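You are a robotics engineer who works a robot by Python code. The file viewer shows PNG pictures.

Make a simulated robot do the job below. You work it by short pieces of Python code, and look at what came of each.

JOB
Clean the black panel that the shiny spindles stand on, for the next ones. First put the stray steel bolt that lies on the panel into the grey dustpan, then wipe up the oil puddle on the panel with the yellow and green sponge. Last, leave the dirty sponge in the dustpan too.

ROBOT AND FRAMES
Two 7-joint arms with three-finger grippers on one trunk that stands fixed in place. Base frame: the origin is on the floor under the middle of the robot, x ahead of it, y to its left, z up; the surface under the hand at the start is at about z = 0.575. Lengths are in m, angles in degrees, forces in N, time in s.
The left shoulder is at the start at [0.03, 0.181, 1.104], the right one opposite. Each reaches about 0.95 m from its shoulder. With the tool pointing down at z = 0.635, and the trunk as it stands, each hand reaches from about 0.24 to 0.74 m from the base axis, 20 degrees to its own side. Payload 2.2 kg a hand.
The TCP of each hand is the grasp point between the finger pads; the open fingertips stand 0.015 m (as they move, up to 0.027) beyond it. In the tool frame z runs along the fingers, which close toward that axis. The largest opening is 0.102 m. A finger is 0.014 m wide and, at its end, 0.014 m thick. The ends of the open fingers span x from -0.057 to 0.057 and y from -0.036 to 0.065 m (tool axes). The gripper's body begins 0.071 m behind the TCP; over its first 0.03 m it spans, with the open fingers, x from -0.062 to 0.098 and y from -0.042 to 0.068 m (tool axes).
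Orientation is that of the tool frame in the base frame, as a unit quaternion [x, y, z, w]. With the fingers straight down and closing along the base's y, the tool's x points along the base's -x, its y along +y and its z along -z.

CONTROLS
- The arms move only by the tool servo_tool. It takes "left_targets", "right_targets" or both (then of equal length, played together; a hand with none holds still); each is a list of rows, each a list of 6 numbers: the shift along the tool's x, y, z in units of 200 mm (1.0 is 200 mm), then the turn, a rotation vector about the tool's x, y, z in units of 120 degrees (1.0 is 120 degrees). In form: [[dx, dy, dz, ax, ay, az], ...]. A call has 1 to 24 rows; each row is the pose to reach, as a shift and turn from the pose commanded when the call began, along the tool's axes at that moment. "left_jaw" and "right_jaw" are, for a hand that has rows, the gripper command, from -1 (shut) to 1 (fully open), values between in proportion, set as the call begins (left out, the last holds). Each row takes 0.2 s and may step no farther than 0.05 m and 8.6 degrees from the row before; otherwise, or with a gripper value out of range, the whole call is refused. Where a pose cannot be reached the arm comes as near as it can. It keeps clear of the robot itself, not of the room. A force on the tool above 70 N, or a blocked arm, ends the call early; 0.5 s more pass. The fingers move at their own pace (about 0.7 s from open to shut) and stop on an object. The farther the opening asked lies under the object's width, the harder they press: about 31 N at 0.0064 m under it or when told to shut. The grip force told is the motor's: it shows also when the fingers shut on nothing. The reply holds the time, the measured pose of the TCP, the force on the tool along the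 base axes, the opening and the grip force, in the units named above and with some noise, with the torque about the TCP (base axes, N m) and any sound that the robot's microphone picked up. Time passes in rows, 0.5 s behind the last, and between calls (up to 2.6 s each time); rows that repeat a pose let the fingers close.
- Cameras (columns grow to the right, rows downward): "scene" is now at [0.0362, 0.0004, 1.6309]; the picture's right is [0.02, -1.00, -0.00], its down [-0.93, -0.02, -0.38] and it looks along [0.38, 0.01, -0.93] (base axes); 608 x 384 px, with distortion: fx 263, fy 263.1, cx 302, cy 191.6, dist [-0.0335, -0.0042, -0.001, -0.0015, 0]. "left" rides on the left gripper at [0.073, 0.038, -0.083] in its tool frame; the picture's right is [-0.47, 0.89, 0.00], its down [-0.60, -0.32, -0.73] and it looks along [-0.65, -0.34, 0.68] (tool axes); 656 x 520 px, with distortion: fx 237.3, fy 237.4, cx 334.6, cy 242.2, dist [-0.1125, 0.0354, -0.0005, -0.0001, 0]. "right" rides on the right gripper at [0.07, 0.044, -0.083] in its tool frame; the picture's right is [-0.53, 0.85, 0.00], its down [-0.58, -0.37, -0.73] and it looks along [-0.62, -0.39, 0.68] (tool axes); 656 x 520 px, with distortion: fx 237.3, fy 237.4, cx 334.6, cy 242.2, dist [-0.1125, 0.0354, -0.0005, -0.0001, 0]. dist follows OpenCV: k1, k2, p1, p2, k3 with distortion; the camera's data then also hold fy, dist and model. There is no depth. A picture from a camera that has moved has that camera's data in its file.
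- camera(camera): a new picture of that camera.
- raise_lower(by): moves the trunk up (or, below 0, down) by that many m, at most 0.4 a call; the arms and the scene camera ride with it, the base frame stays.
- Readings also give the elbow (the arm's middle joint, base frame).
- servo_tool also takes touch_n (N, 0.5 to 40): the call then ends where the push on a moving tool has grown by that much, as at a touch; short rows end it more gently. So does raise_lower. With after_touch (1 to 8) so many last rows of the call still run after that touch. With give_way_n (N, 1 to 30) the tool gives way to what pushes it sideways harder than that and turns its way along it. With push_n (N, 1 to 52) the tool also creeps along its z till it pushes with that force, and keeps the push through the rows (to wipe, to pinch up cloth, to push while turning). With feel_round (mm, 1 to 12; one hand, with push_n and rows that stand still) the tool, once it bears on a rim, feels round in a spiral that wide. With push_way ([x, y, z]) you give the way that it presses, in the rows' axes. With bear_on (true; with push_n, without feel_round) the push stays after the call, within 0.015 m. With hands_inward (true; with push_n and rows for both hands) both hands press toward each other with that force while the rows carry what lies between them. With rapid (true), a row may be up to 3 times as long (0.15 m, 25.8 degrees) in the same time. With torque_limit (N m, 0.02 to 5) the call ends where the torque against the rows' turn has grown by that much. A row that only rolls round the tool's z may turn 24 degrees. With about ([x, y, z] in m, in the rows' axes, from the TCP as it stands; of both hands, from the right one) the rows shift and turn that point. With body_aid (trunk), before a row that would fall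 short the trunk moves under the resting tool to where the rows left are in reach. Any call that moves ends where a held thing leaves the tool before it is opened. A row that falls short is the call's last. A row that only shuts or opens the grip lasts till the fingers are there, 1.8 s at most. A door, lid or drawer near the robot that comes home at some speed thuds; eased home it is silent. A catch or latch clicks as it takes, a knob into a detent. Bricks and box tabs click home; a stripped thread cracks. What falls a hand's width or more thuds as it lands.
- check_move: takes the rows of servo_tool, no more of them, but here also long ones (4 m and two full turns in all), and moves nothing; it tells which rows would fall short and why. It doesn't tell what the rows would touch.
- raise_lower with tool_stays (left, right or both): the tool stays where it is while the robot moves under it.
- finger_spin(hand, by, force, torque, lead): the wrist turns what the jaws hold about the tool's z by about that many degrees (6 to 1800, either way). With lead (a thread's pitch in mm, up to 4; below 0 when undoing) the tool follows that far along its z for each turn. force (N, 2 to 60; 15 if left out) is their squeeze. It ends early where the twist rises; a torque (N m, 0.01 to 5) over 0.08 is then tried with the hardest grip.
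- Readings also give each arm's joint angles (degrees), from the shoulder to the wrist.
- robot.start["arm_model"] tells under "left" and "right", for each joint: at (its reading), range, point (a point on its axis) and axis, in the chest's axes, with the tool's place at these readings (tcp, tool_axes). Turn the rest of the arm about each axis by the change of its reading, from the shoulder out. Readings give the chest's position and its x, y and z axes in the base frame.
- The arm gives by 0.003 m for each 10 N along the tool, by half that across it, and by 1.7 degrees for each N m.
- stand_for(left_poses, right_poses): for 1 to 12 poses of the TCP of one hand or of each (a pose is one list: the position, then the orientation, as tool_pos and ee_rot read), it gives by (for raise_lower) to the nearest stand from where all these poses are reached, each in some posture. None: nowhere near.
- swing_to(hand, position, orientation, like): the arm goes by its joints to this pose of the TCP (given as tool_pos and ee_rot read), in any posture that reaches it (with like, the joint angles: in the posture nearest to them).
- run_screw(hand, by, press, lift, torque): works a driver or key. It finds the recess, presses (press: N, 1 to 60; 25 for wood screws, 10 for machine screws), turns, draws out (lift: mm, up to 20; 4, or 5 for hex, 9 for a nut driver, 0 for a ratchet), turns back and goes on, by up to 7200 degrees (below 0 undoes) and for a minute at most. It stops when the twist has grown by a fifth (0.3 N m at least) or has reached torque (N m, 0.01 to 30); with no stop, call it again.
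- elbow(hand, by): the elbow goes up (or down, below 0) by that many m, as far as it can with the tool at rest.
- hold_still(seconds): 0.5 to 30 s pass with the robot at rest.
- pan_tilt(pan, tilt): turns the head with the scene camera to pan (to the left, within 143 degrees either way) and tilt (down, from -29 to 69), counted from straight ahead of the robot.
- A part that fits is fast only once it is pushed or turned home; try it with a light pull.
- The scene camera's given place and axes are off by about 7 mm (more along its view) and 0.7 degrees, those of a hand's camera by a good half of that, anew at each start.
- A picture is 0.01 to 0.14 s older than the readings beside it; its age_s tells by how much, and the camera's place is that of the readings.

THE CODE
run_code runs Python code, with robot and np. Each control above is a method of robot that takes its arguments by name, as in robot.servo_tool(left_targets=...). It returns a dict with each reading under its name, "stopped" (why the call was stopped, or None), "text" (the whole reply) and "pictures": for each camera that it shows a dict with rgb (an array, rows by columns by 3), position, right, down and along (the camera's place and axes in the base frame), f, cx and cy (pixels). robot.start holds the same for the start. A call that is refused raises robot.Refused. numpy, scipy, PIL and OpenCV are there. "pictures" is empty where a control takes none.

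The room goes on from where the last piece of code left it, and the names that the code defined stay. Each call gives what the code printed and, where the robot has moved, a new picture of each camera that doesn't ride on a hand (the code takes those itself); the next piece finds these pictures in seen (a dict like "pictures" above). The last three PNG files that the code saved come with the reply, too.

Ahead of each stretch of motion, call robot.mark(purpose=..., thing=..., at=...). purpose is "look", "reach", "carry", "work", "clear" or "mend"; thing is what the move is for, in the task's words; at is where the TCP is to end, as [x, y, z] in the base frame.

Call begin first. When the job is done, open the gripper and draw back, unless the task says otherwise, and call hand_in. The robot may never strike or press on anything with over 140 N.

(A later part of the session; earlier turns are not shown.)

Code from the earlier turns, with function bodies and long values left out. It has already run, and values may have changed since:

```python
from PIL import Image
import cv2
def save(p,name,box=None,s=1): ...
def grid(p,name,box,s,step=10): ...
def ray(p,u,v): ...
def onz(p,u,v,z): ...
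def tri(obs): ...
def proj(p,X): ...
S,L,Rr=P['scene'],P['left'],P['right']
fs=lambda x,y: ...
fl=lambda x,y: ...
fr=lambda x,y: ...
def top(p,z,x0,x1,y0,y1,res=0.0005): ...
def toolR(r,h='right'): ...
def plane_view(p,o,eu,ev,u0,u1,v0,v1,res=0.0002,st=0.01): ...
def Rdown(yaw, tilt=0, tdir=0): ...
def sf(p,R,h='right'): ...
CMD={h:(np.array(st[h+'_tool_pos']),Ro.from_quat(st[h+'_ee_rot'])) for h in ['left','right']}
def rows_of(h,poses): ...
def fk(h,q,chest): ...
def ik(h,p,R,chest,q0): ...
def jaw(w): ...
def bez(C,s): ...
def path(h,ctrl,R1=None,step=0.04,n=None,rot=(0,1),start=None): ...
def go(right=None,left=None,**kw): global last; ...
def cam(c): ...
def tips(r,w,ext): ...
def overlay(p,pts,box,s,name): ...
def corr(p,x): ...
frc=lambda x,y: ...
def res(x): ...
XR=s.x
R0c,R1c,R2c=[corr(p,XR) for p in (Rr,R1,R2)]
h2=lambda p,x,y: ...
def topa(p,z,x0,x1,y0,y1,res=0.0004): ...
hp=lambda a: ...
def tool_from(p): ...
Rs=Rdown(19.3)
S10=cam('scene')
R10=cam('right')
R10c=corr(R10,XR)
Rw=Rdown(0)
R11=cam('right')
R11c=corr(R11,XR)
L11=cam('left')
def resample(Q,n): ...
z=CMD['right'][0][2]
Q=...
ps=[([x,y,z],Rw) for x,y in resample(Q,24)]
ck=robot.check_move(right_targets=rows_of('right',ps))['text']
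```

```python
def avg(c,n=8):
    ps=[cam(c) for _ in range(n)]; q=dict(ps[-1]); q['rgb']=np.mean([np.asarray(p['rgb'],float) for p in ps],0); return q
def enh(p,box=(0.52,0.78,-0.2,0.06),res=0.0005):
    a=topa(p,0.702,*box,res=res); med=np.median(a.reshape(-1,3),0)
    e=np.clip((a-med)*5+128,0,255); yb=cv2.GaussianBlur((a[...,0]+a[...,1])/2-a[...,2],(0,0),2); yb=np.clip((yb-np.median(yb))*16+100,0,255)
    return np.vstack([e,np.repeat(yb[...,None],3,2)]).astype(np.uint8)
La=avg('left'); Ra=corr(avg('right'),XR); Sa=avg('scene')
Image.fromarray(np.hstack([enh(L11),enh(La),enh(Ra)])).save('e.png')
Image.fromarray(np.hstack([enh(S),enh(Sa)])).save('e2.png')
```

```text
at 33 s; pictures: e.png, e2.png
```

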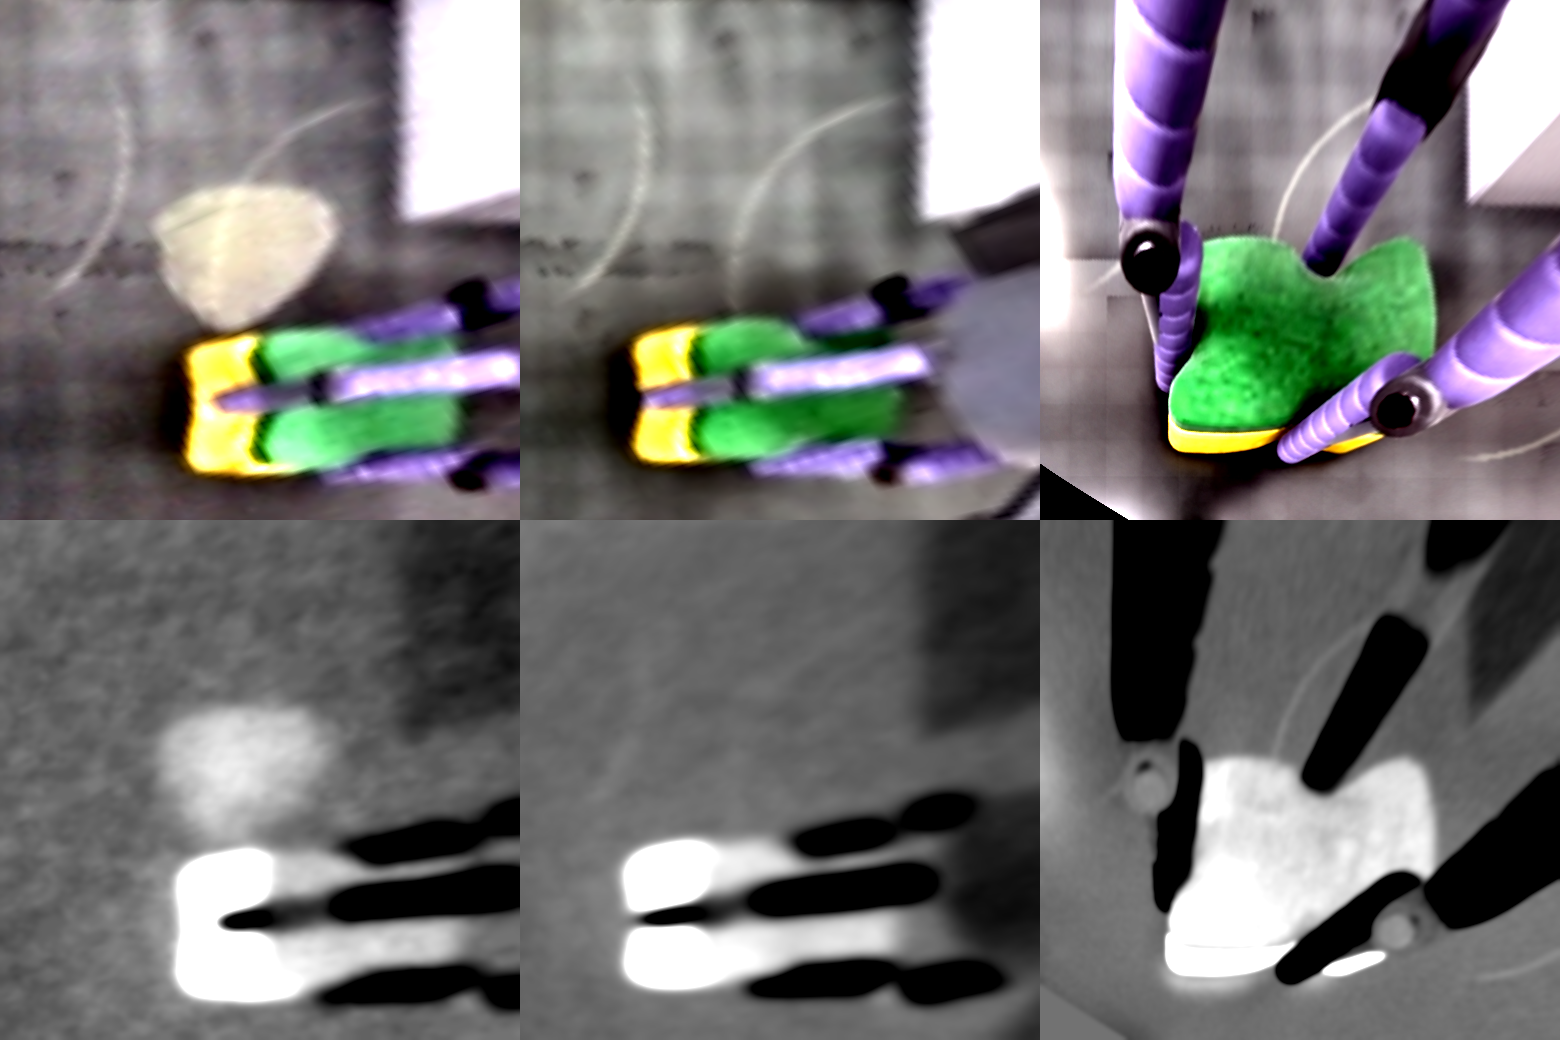

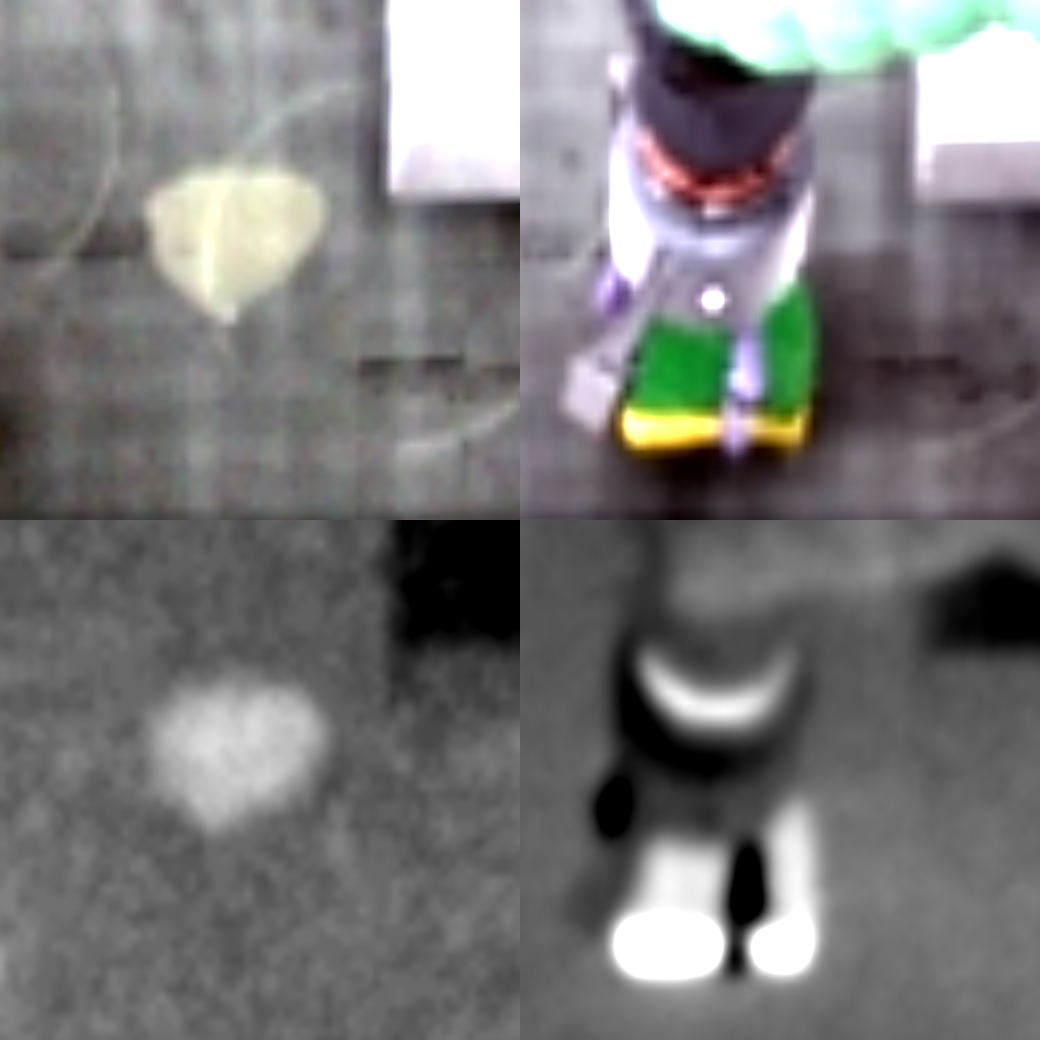

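```python
print('bolt in pan',onz(S10,230+662/5-.5,40+330/5-.5,0.714),onz(S10,230+605/5-.5,40+318/5-.5,0.711))
Rp=Rdown(0,7,-22)
ps=path('right',[[0.578,-0.04,0.86],[0.66,-0.236,0.88],[0.742,-0.236,0.86],[0.743,-0.236,0.775]],Rp,step=0.035,rot=(0.2,0.85))
for p,R in ps: print(p.round(3),end=' ')
ck=robot.check_move(right_targets=rows_of('right',ps+[([0.743,-0.236,0.742],Rp)]))['text']; print(ck)
if 'every row' in ck:
    robot.mark(purpose='carry',thing='dirty sponge into the grey dustpan',at=[0.743,-0.236,0.749])
    r=go(right=ps)
    R13=cam('right'); R13c=corr(R13,XR); print(tool_from(R13)[0]); save(R13,'r.png',s=2)
    La=avg('left'); Ra=corr(avg('right'),XR); Sa=avg('scene'); save(La,'l.png',(220,180,350,330),6)
    Image.fromarray(np.hstack([enh(Sa),enh(La),enh(Ra)])).save('e.png')
```

```text
bolt in pan [ 0.81936617 -0.24193547  0.714     ] [ 0.83364859 -0.1932437   0.711     ]
[ 0.582 -0.041  0.738] [ 0.583 -0.042  0.751] [ 0.585 -0.048  0.772] [ 0.591 -0.063  0.798] [ 0.602 -0.085  0.819] [ 0.616 -0.11   0.835] [ 0.632 -0.136  0.846] [ 0.65  -0.162  0.853] [ 0.671 -0.187  0.854] [ 0.694 -0.21   0.85 ] [ 0.718 -0.227  0.836] [ 0.735 -0.234  0.813] [ 0.741 -0.236  0.792] [ 0.743 -0.236  0.779] [ 0.743 -0.236  0.775] every row is in reach
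clock: 36.6
left_tool_pos: [0.5594, 0.3797, 1.0468]
left_ee_rot: [0.258, 0.966, -0.001, 0.0]
left_ft_force: [-0.2, 0.4, -0.1]
left_moment: [0.01, 0.01, 0.0]
left_grip_width: 0.1002
left_grip_force: 0.0
left_joint angles: [13.6, 27.4, -1.4, 84.3, -21.1, 66.2, -35.5]
left_elbow: [0.227, 0.3372, 1.386]
right_tool_pos: [0.7407, -0.2375, 0.769]
right_ee_rot: [0.001, 0.998, -0.025, 0.052]
right_ft_force: [-1.1, -0.6, -0.3]
right_moment: [0.04, -0.04, 0.01]
right_grip_width: 0.0547
right_grip_force: 5.8
right_joint angles: [6.5, 70.6, 10.1, 38.6, -27.0, 54.7, 7.3]
right_elbow: [0.3944, -0.2393, 1.1426]
right joints allow a turn about the tool's z of: [170.0, -180.0]
trunk travel left (down, up): [-0.188, 0.352]
chest position: [0.004, 0.0006, 1.1028]
chest axes: [[1.0, 0.0, -0.0041], [0.0, 1.0, -0.0005], [0.0041, 0.0005, 1.0]]
head pan, tilt: [1.3, 67.7]
[ 0.74023394 -0.23691709  0.7710406 ]
at 37 s; pictures: scene, r.png, l.png, e.png
```

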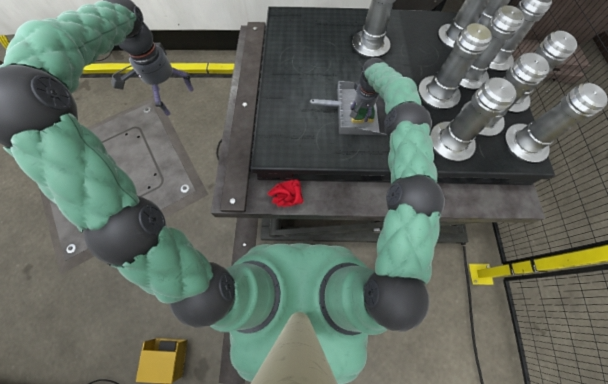

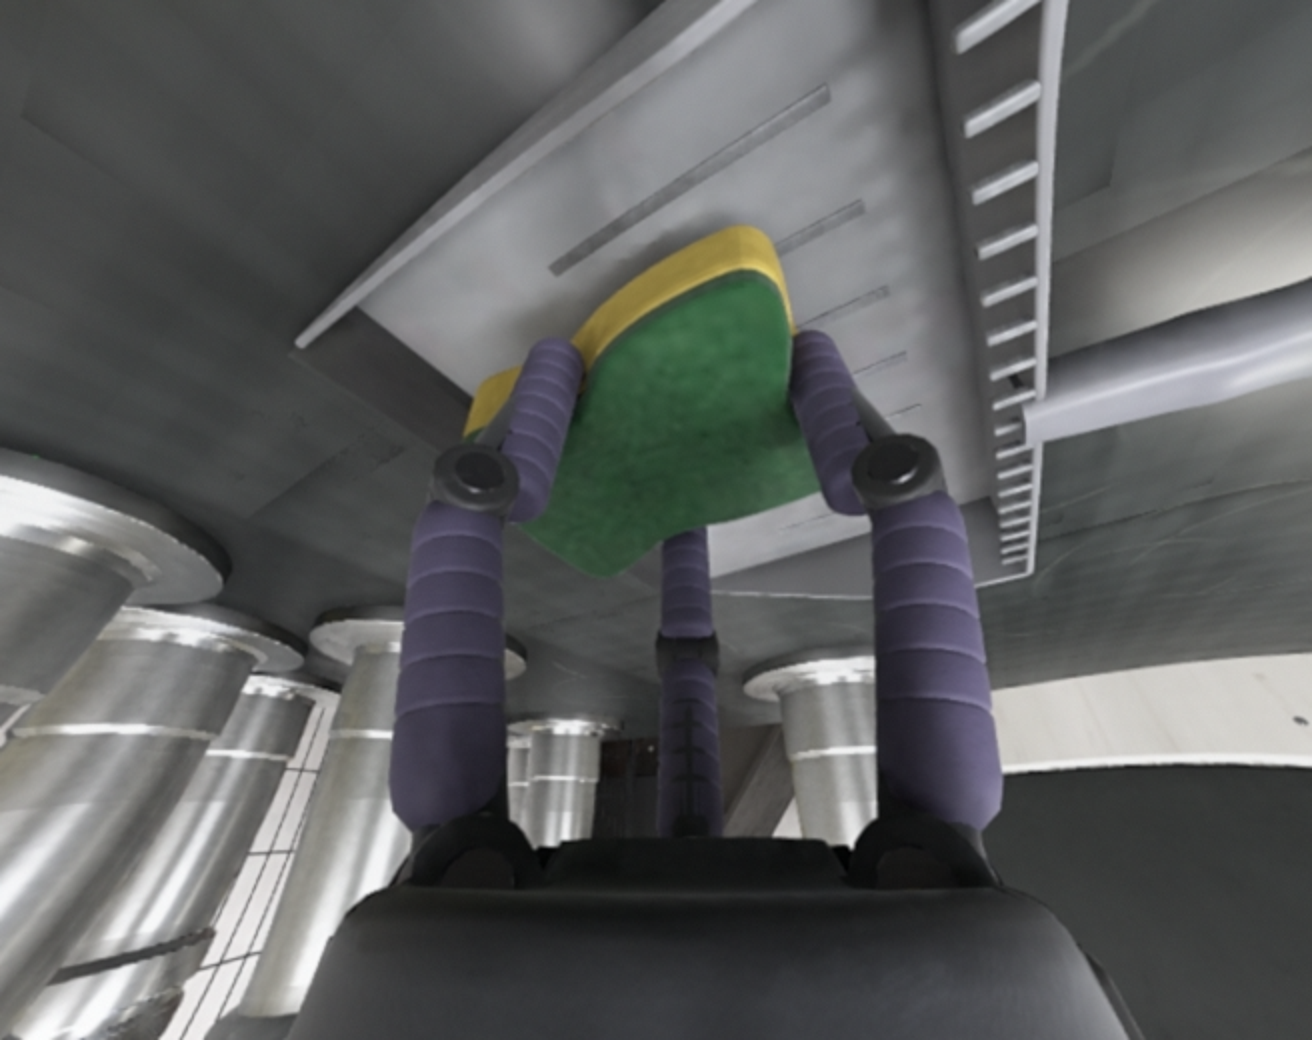

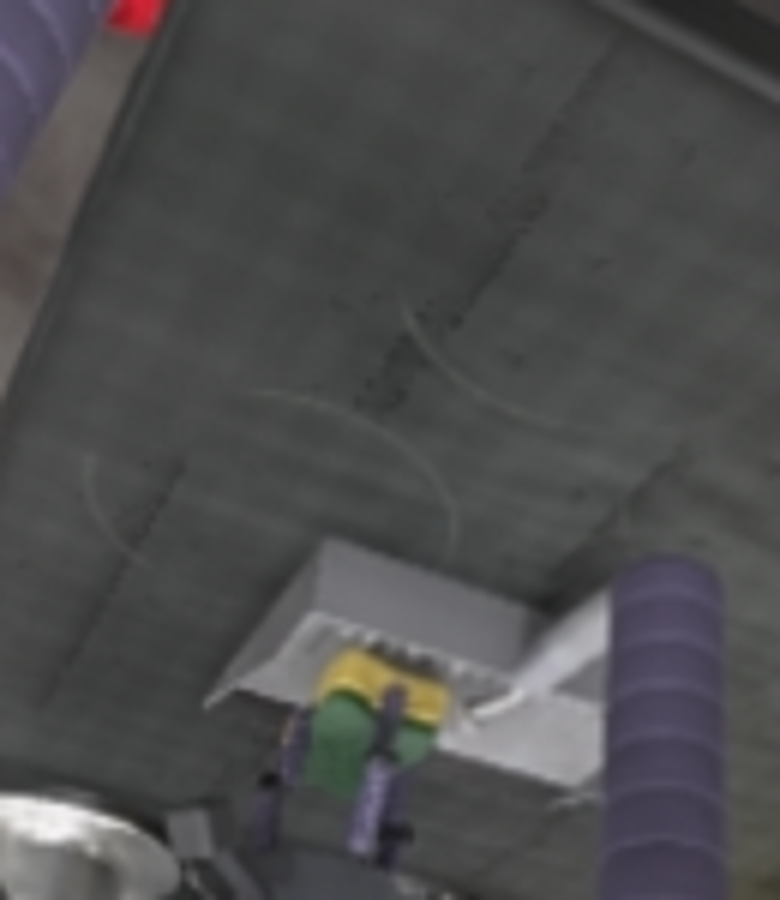

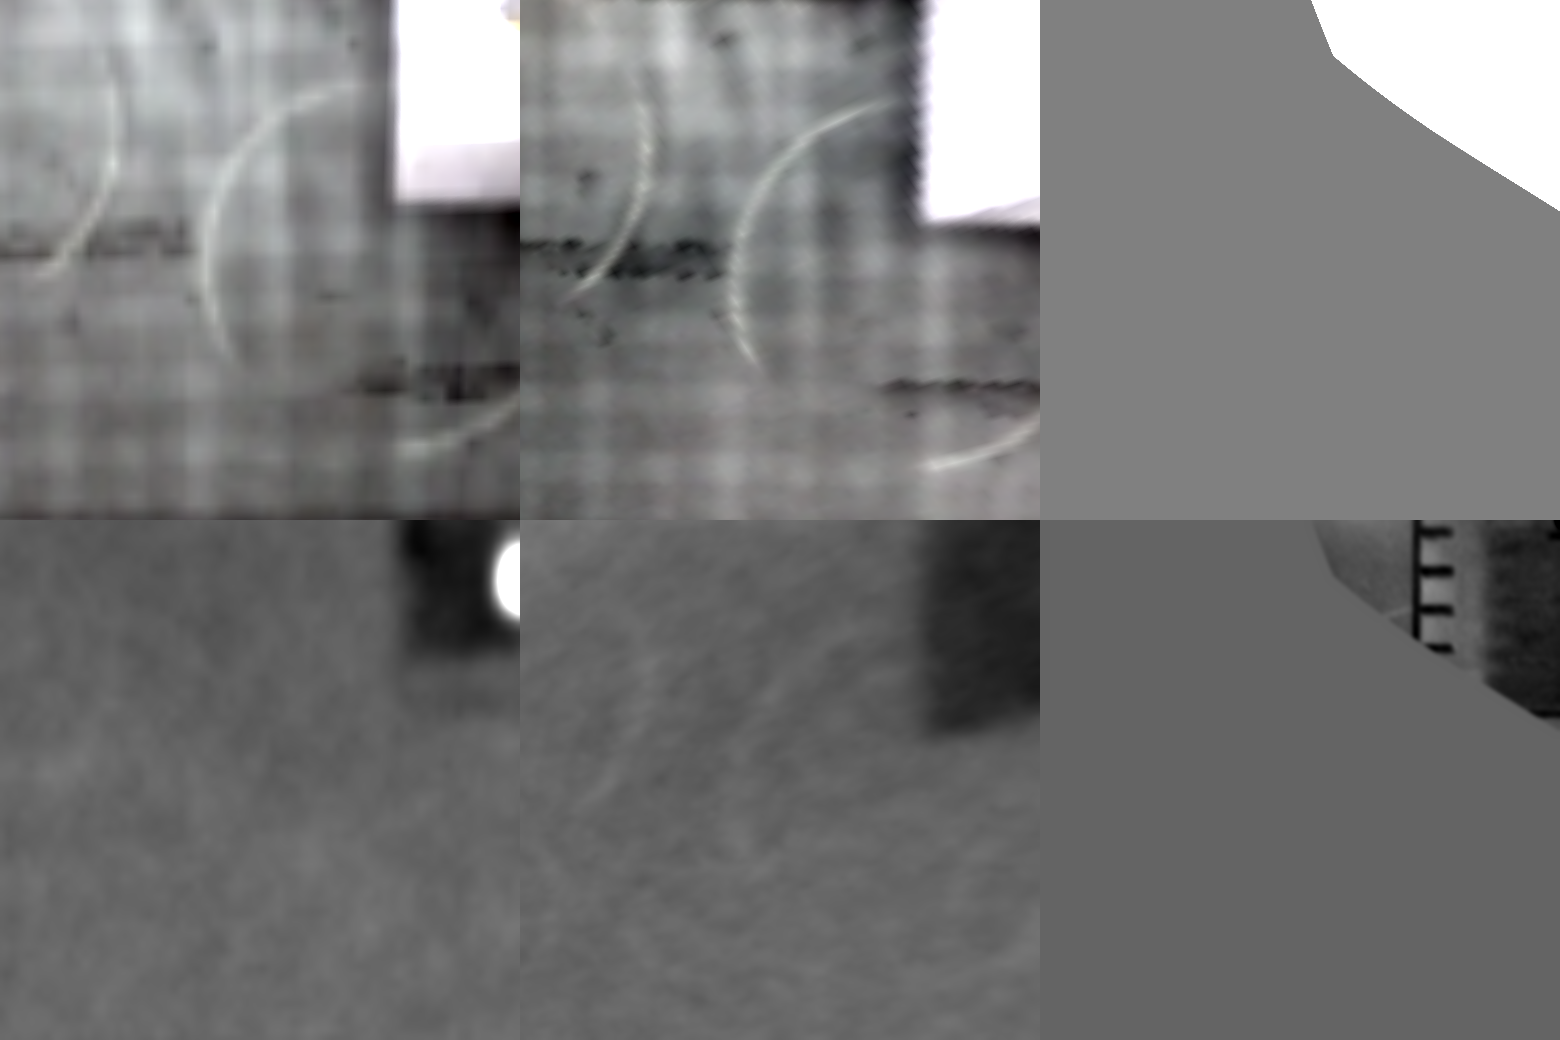

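```python
r=go(right=[([0.746,-0.235,z],Rp) for z in [0.768,0.761,0.756,0.753,0.751,0.749,0.747]],touch_n=2)
robot.mark(purpose='clear',thing='dirty sponge in the grey dustpan',at=[float(v) for v in CMD['right'][0]])
r=go(right=[CMD['right']],right_jaw=2*0.094/0.102-1)
R14=cam('right'); print(tool_from(R14)[0]); save(R14,'r.png',s=2)
```

```text
clock: 39.2
left_tool_pos: [0.5595, 0.3797, 1.0467]
left_ee_rot: [0.258, 0.966, -0.001, 0.0]
left_ft_force: [-0.7, -0.1, -0.8]
left_moment: [0.0, 0.02, 0.0]
left_grip_width: 0.1002
left_grip_force: 0.0
left_joint angles: [13.6, 27.4, -1.4, 84.3, -21.1, 66.2, -35.5]
left_elbow: [0.227, 0.3372, 1.386]
right_tool_pos: [0.7425, -0.2352, 0.7437]
right_ee_rot: [0.001, 0.998, -0.025, 0.053]
right_ft_force: [1.2, -0.8, 1.4]
right_moment: [-0.01, 0.01, -0.01]
right_grip_width: 0.0552
right_grip_force: 6.4
right_joint angles: [7.1, 74.7, 9.2, 35.8, -27.2, 53.9, 6.9]
right_elbow: [0.4001, -0.2338, 1.1172]
right joints allow a turn about the tool's z of: [170.0, -180.0]
trunk travel left (down, up): [-0.188, 0.352]
chest position: [0.0039, 0.0006, 1.1028]
chest axes: [[1.0, 0.0, -0.004], [0.0, 1.0, -0.0006], [0.004, 0.0006, 1.0]]
head pan, tilt: [1.3, 67.7]
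clock: 40.6
left_tool_pos: [0.5595, 0.3797, 1.0467]
left_ee_rot: [0.258, 0.966, -0.001, 0.0]
left_ft_force: [-0.2, -0.3, 0.0]
left_mean force: [-0.06, -0.19, 0.0]
left_moment: [0.01, -0.07, -0.02]
left_grip_width: 0.1002
left_grip_force: 0.0
left_joint angles: [13.6, 27.4, -1.4, 84.3, -21.1, 66.2, -35.5]
left_elbow: [0.227, 0.3372, 1.386]
right_tool_pos: [0.7414, -0.2343, 0.7429]
right_ee_rot: [0.001, 0.998, -0.025, 0.052]
right_ft_force: [0.9, 0.2, 0.5]
right_mean force: [0.21, -0.25, 0.46]
right_moment: [0.01, 0.01, 0.0]
right_grip_width: 0.0917
right_grip_force: 0.1
right_joint angles: [7.1, 74.8, 9.2, 35.7, -27.2, 54.0, 6.9]
right_elbow: [0.3988, -0.2354, 1.1164]
right joints allow a turn about the tool's z of: [170.0, -180.0]
trunk travel left (down, up): [-0.188, 0.352]
chest position: [0.004, 0.0006, 1.1027]
chest axes: [[1.0, 0.0, -0.0041], [0.0, 1.0, -0.0006], [0.0041, 0.0006, 1.0]]
head pan, tilt: [1.3, 67.7]
[ 0.74009461 -0.23431433  0.7429658 ]
at 41 s; pictures: scene, r.png
```

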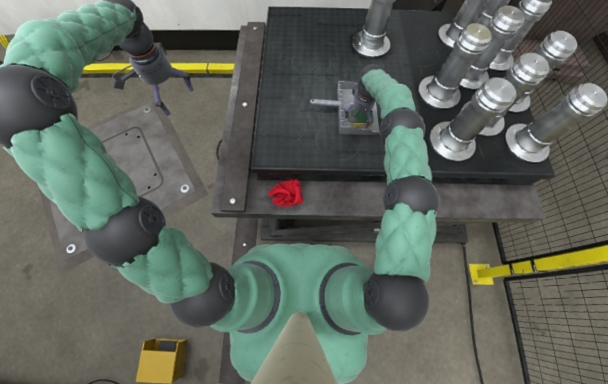

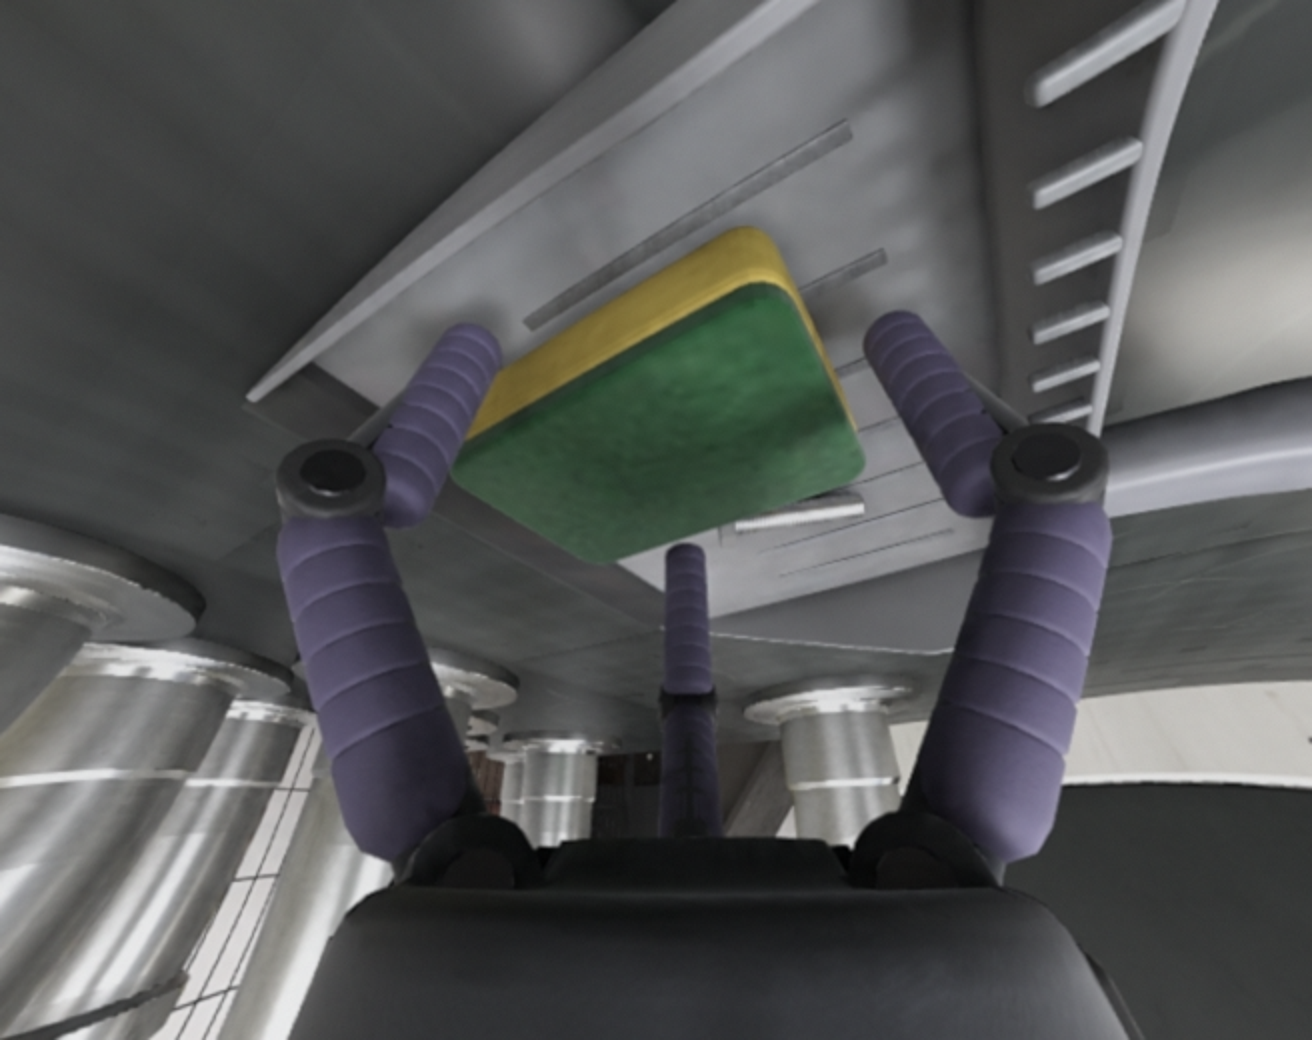

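```python
robot.mark(purpose='clear',thing='grey dustpan with bolt and sponge',at=[0.57,-0.25,0.93])
r=go(right=path('right',[[0.744,-0.235,0.86],[0.72,-0.237,0.90],[0.574,-0.25,0.934]],Rdown(0),step=0.04,rot=(0.3,1)))
La=avg('left'); Ra=corr(avg('right'),XR); Sa=avg('scene')
save(Ra,'r.png',s=2); save(Sa,'s.png',(230,40,480,230),5)
Image.fromarray(np.hstack([enh(Sa),enh(La),enh(Ra)])).save('e.png')
```

```text
clock: 43.1
left_tool_pos: [0.5595, 0.3795, 1.0468]
left_ee_rot: [0.258, 0.966, -0.001, 0.0]
left_ft_force: [-0.2, 0.2, -0.2]
left_moment: [-0.01, 0.02, 0.03]
left_grip_width: 0.1002
left_grip_force: 0.1
left_joint angles: [13.6, 27.6, -1.4, 84.1, -21.1, 66.3, -35.5]
left_elbow: [0.2262, 0.3343, 1.3837]
right_tool_pos: [0.5722, -0.2491, 0.9297]
right_ee_rot: [0.001, 1.0, -0.001, -0.003]
right_ft_force: [-1.2, 0.1, 0.0]
right_moment: [-0.01, 0.01, -0.01]
right_grip_width: 0.0917
right_grip_force: 0.1
right_joint angles: [4.5, 25.5, 23.6, 79.3, -25.5, 52.9, 11.4]
right_elbow: [0.275, -0.2912, 1.3438]
right joints allow a turn about the tool's z of: [160.0, -180.0]
trunk travel left (down, up): [-0.188, 0.352]
chest position: [0.0044, -0.0002, 1.1027]
chest axes: [[1.0, 0.0, -0.0033], [0.0, 1.0, -0.0004], [0.0033, 0.0004, 1.0]]
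head pan, tilt: [1.3, 67.7]
at 43 s; pictures: scene, r.png, s.png, e.png
```

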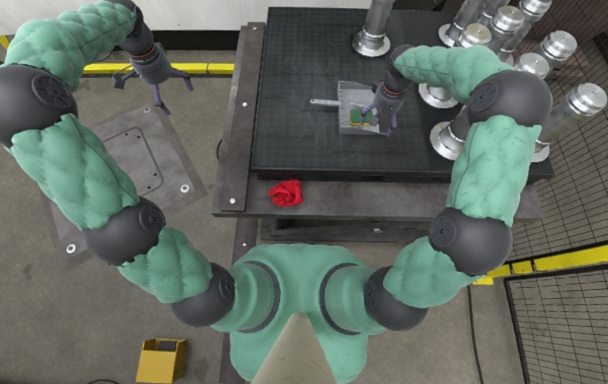

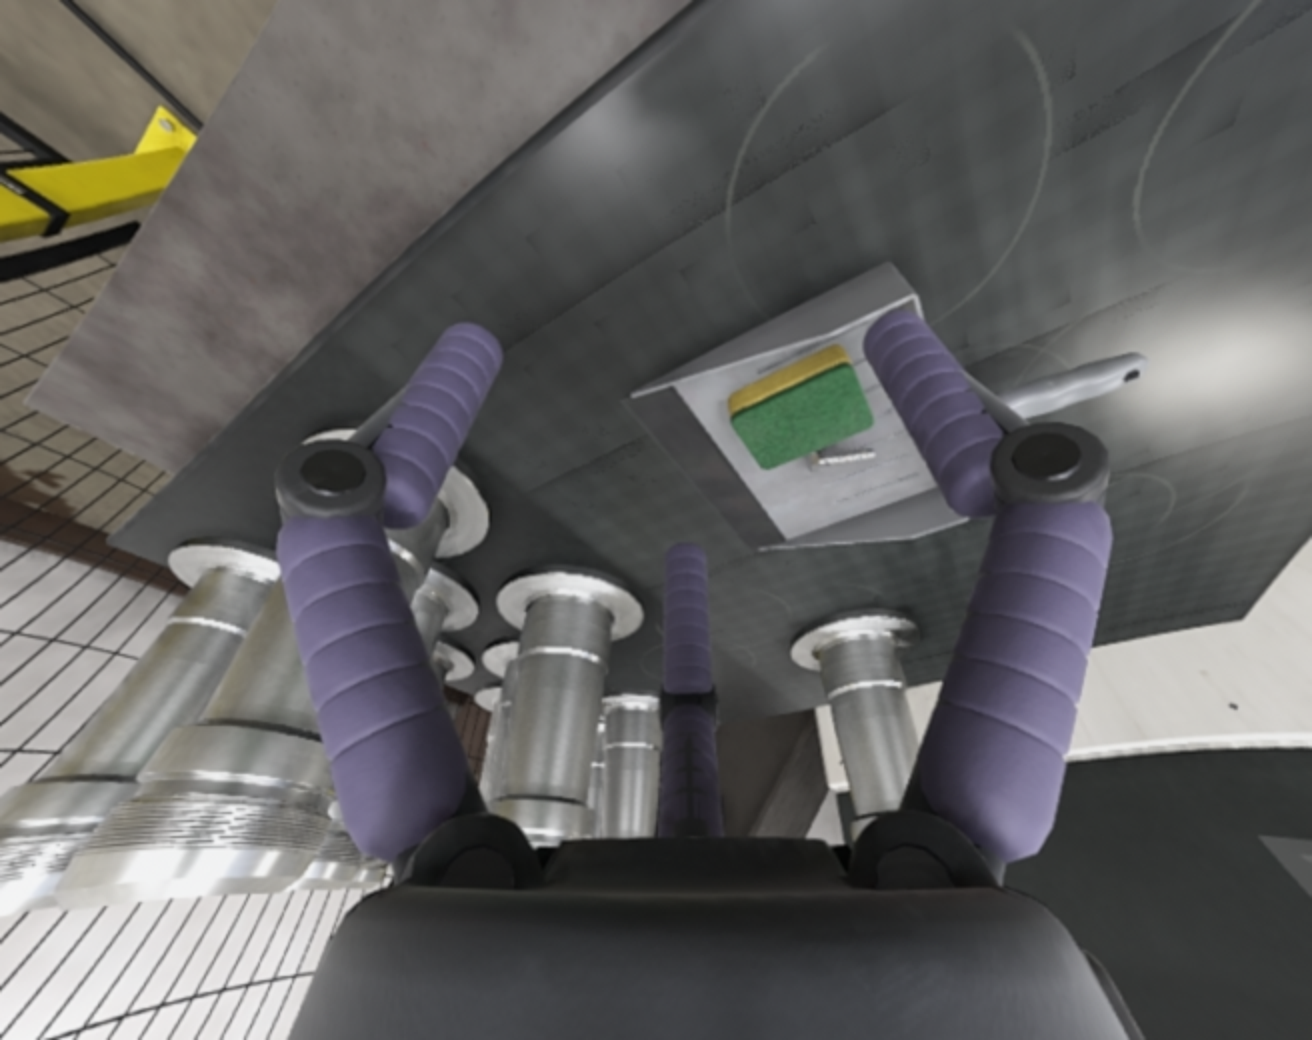

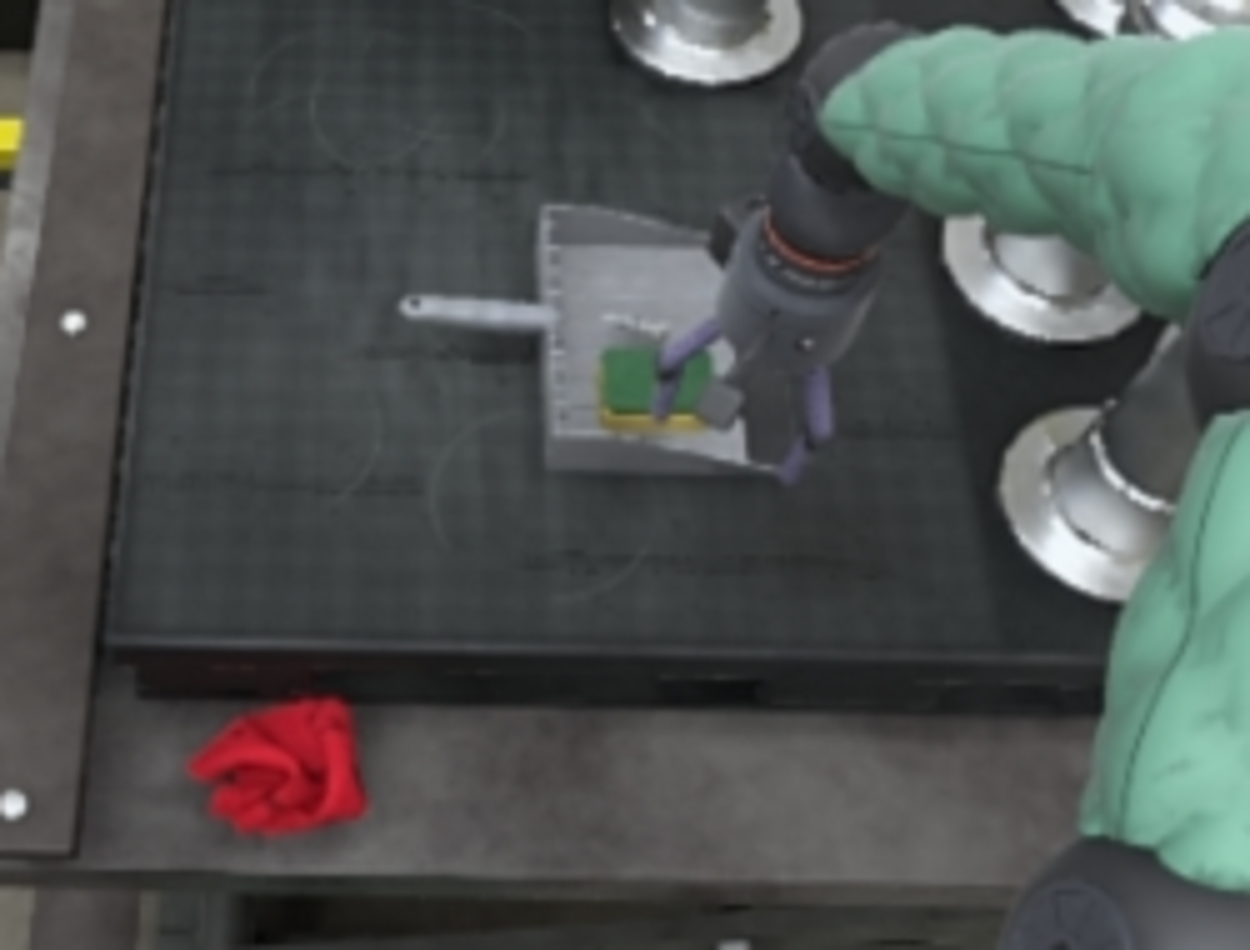

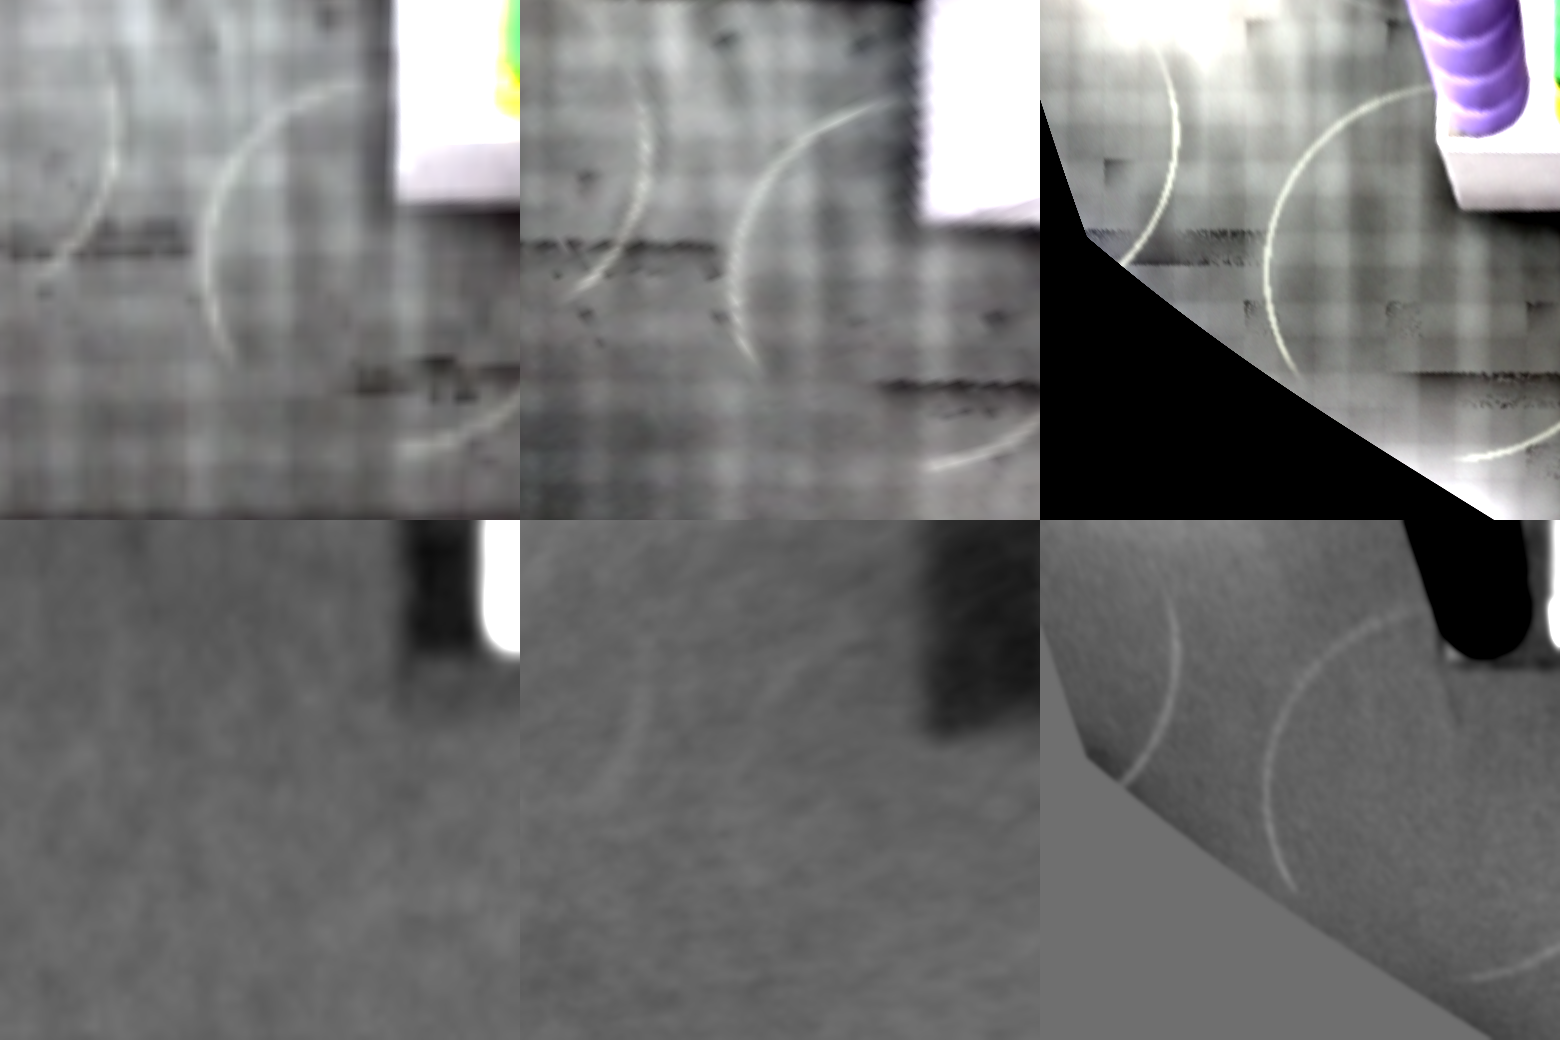

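Request:
hand_in()

```text
Handed in.
```

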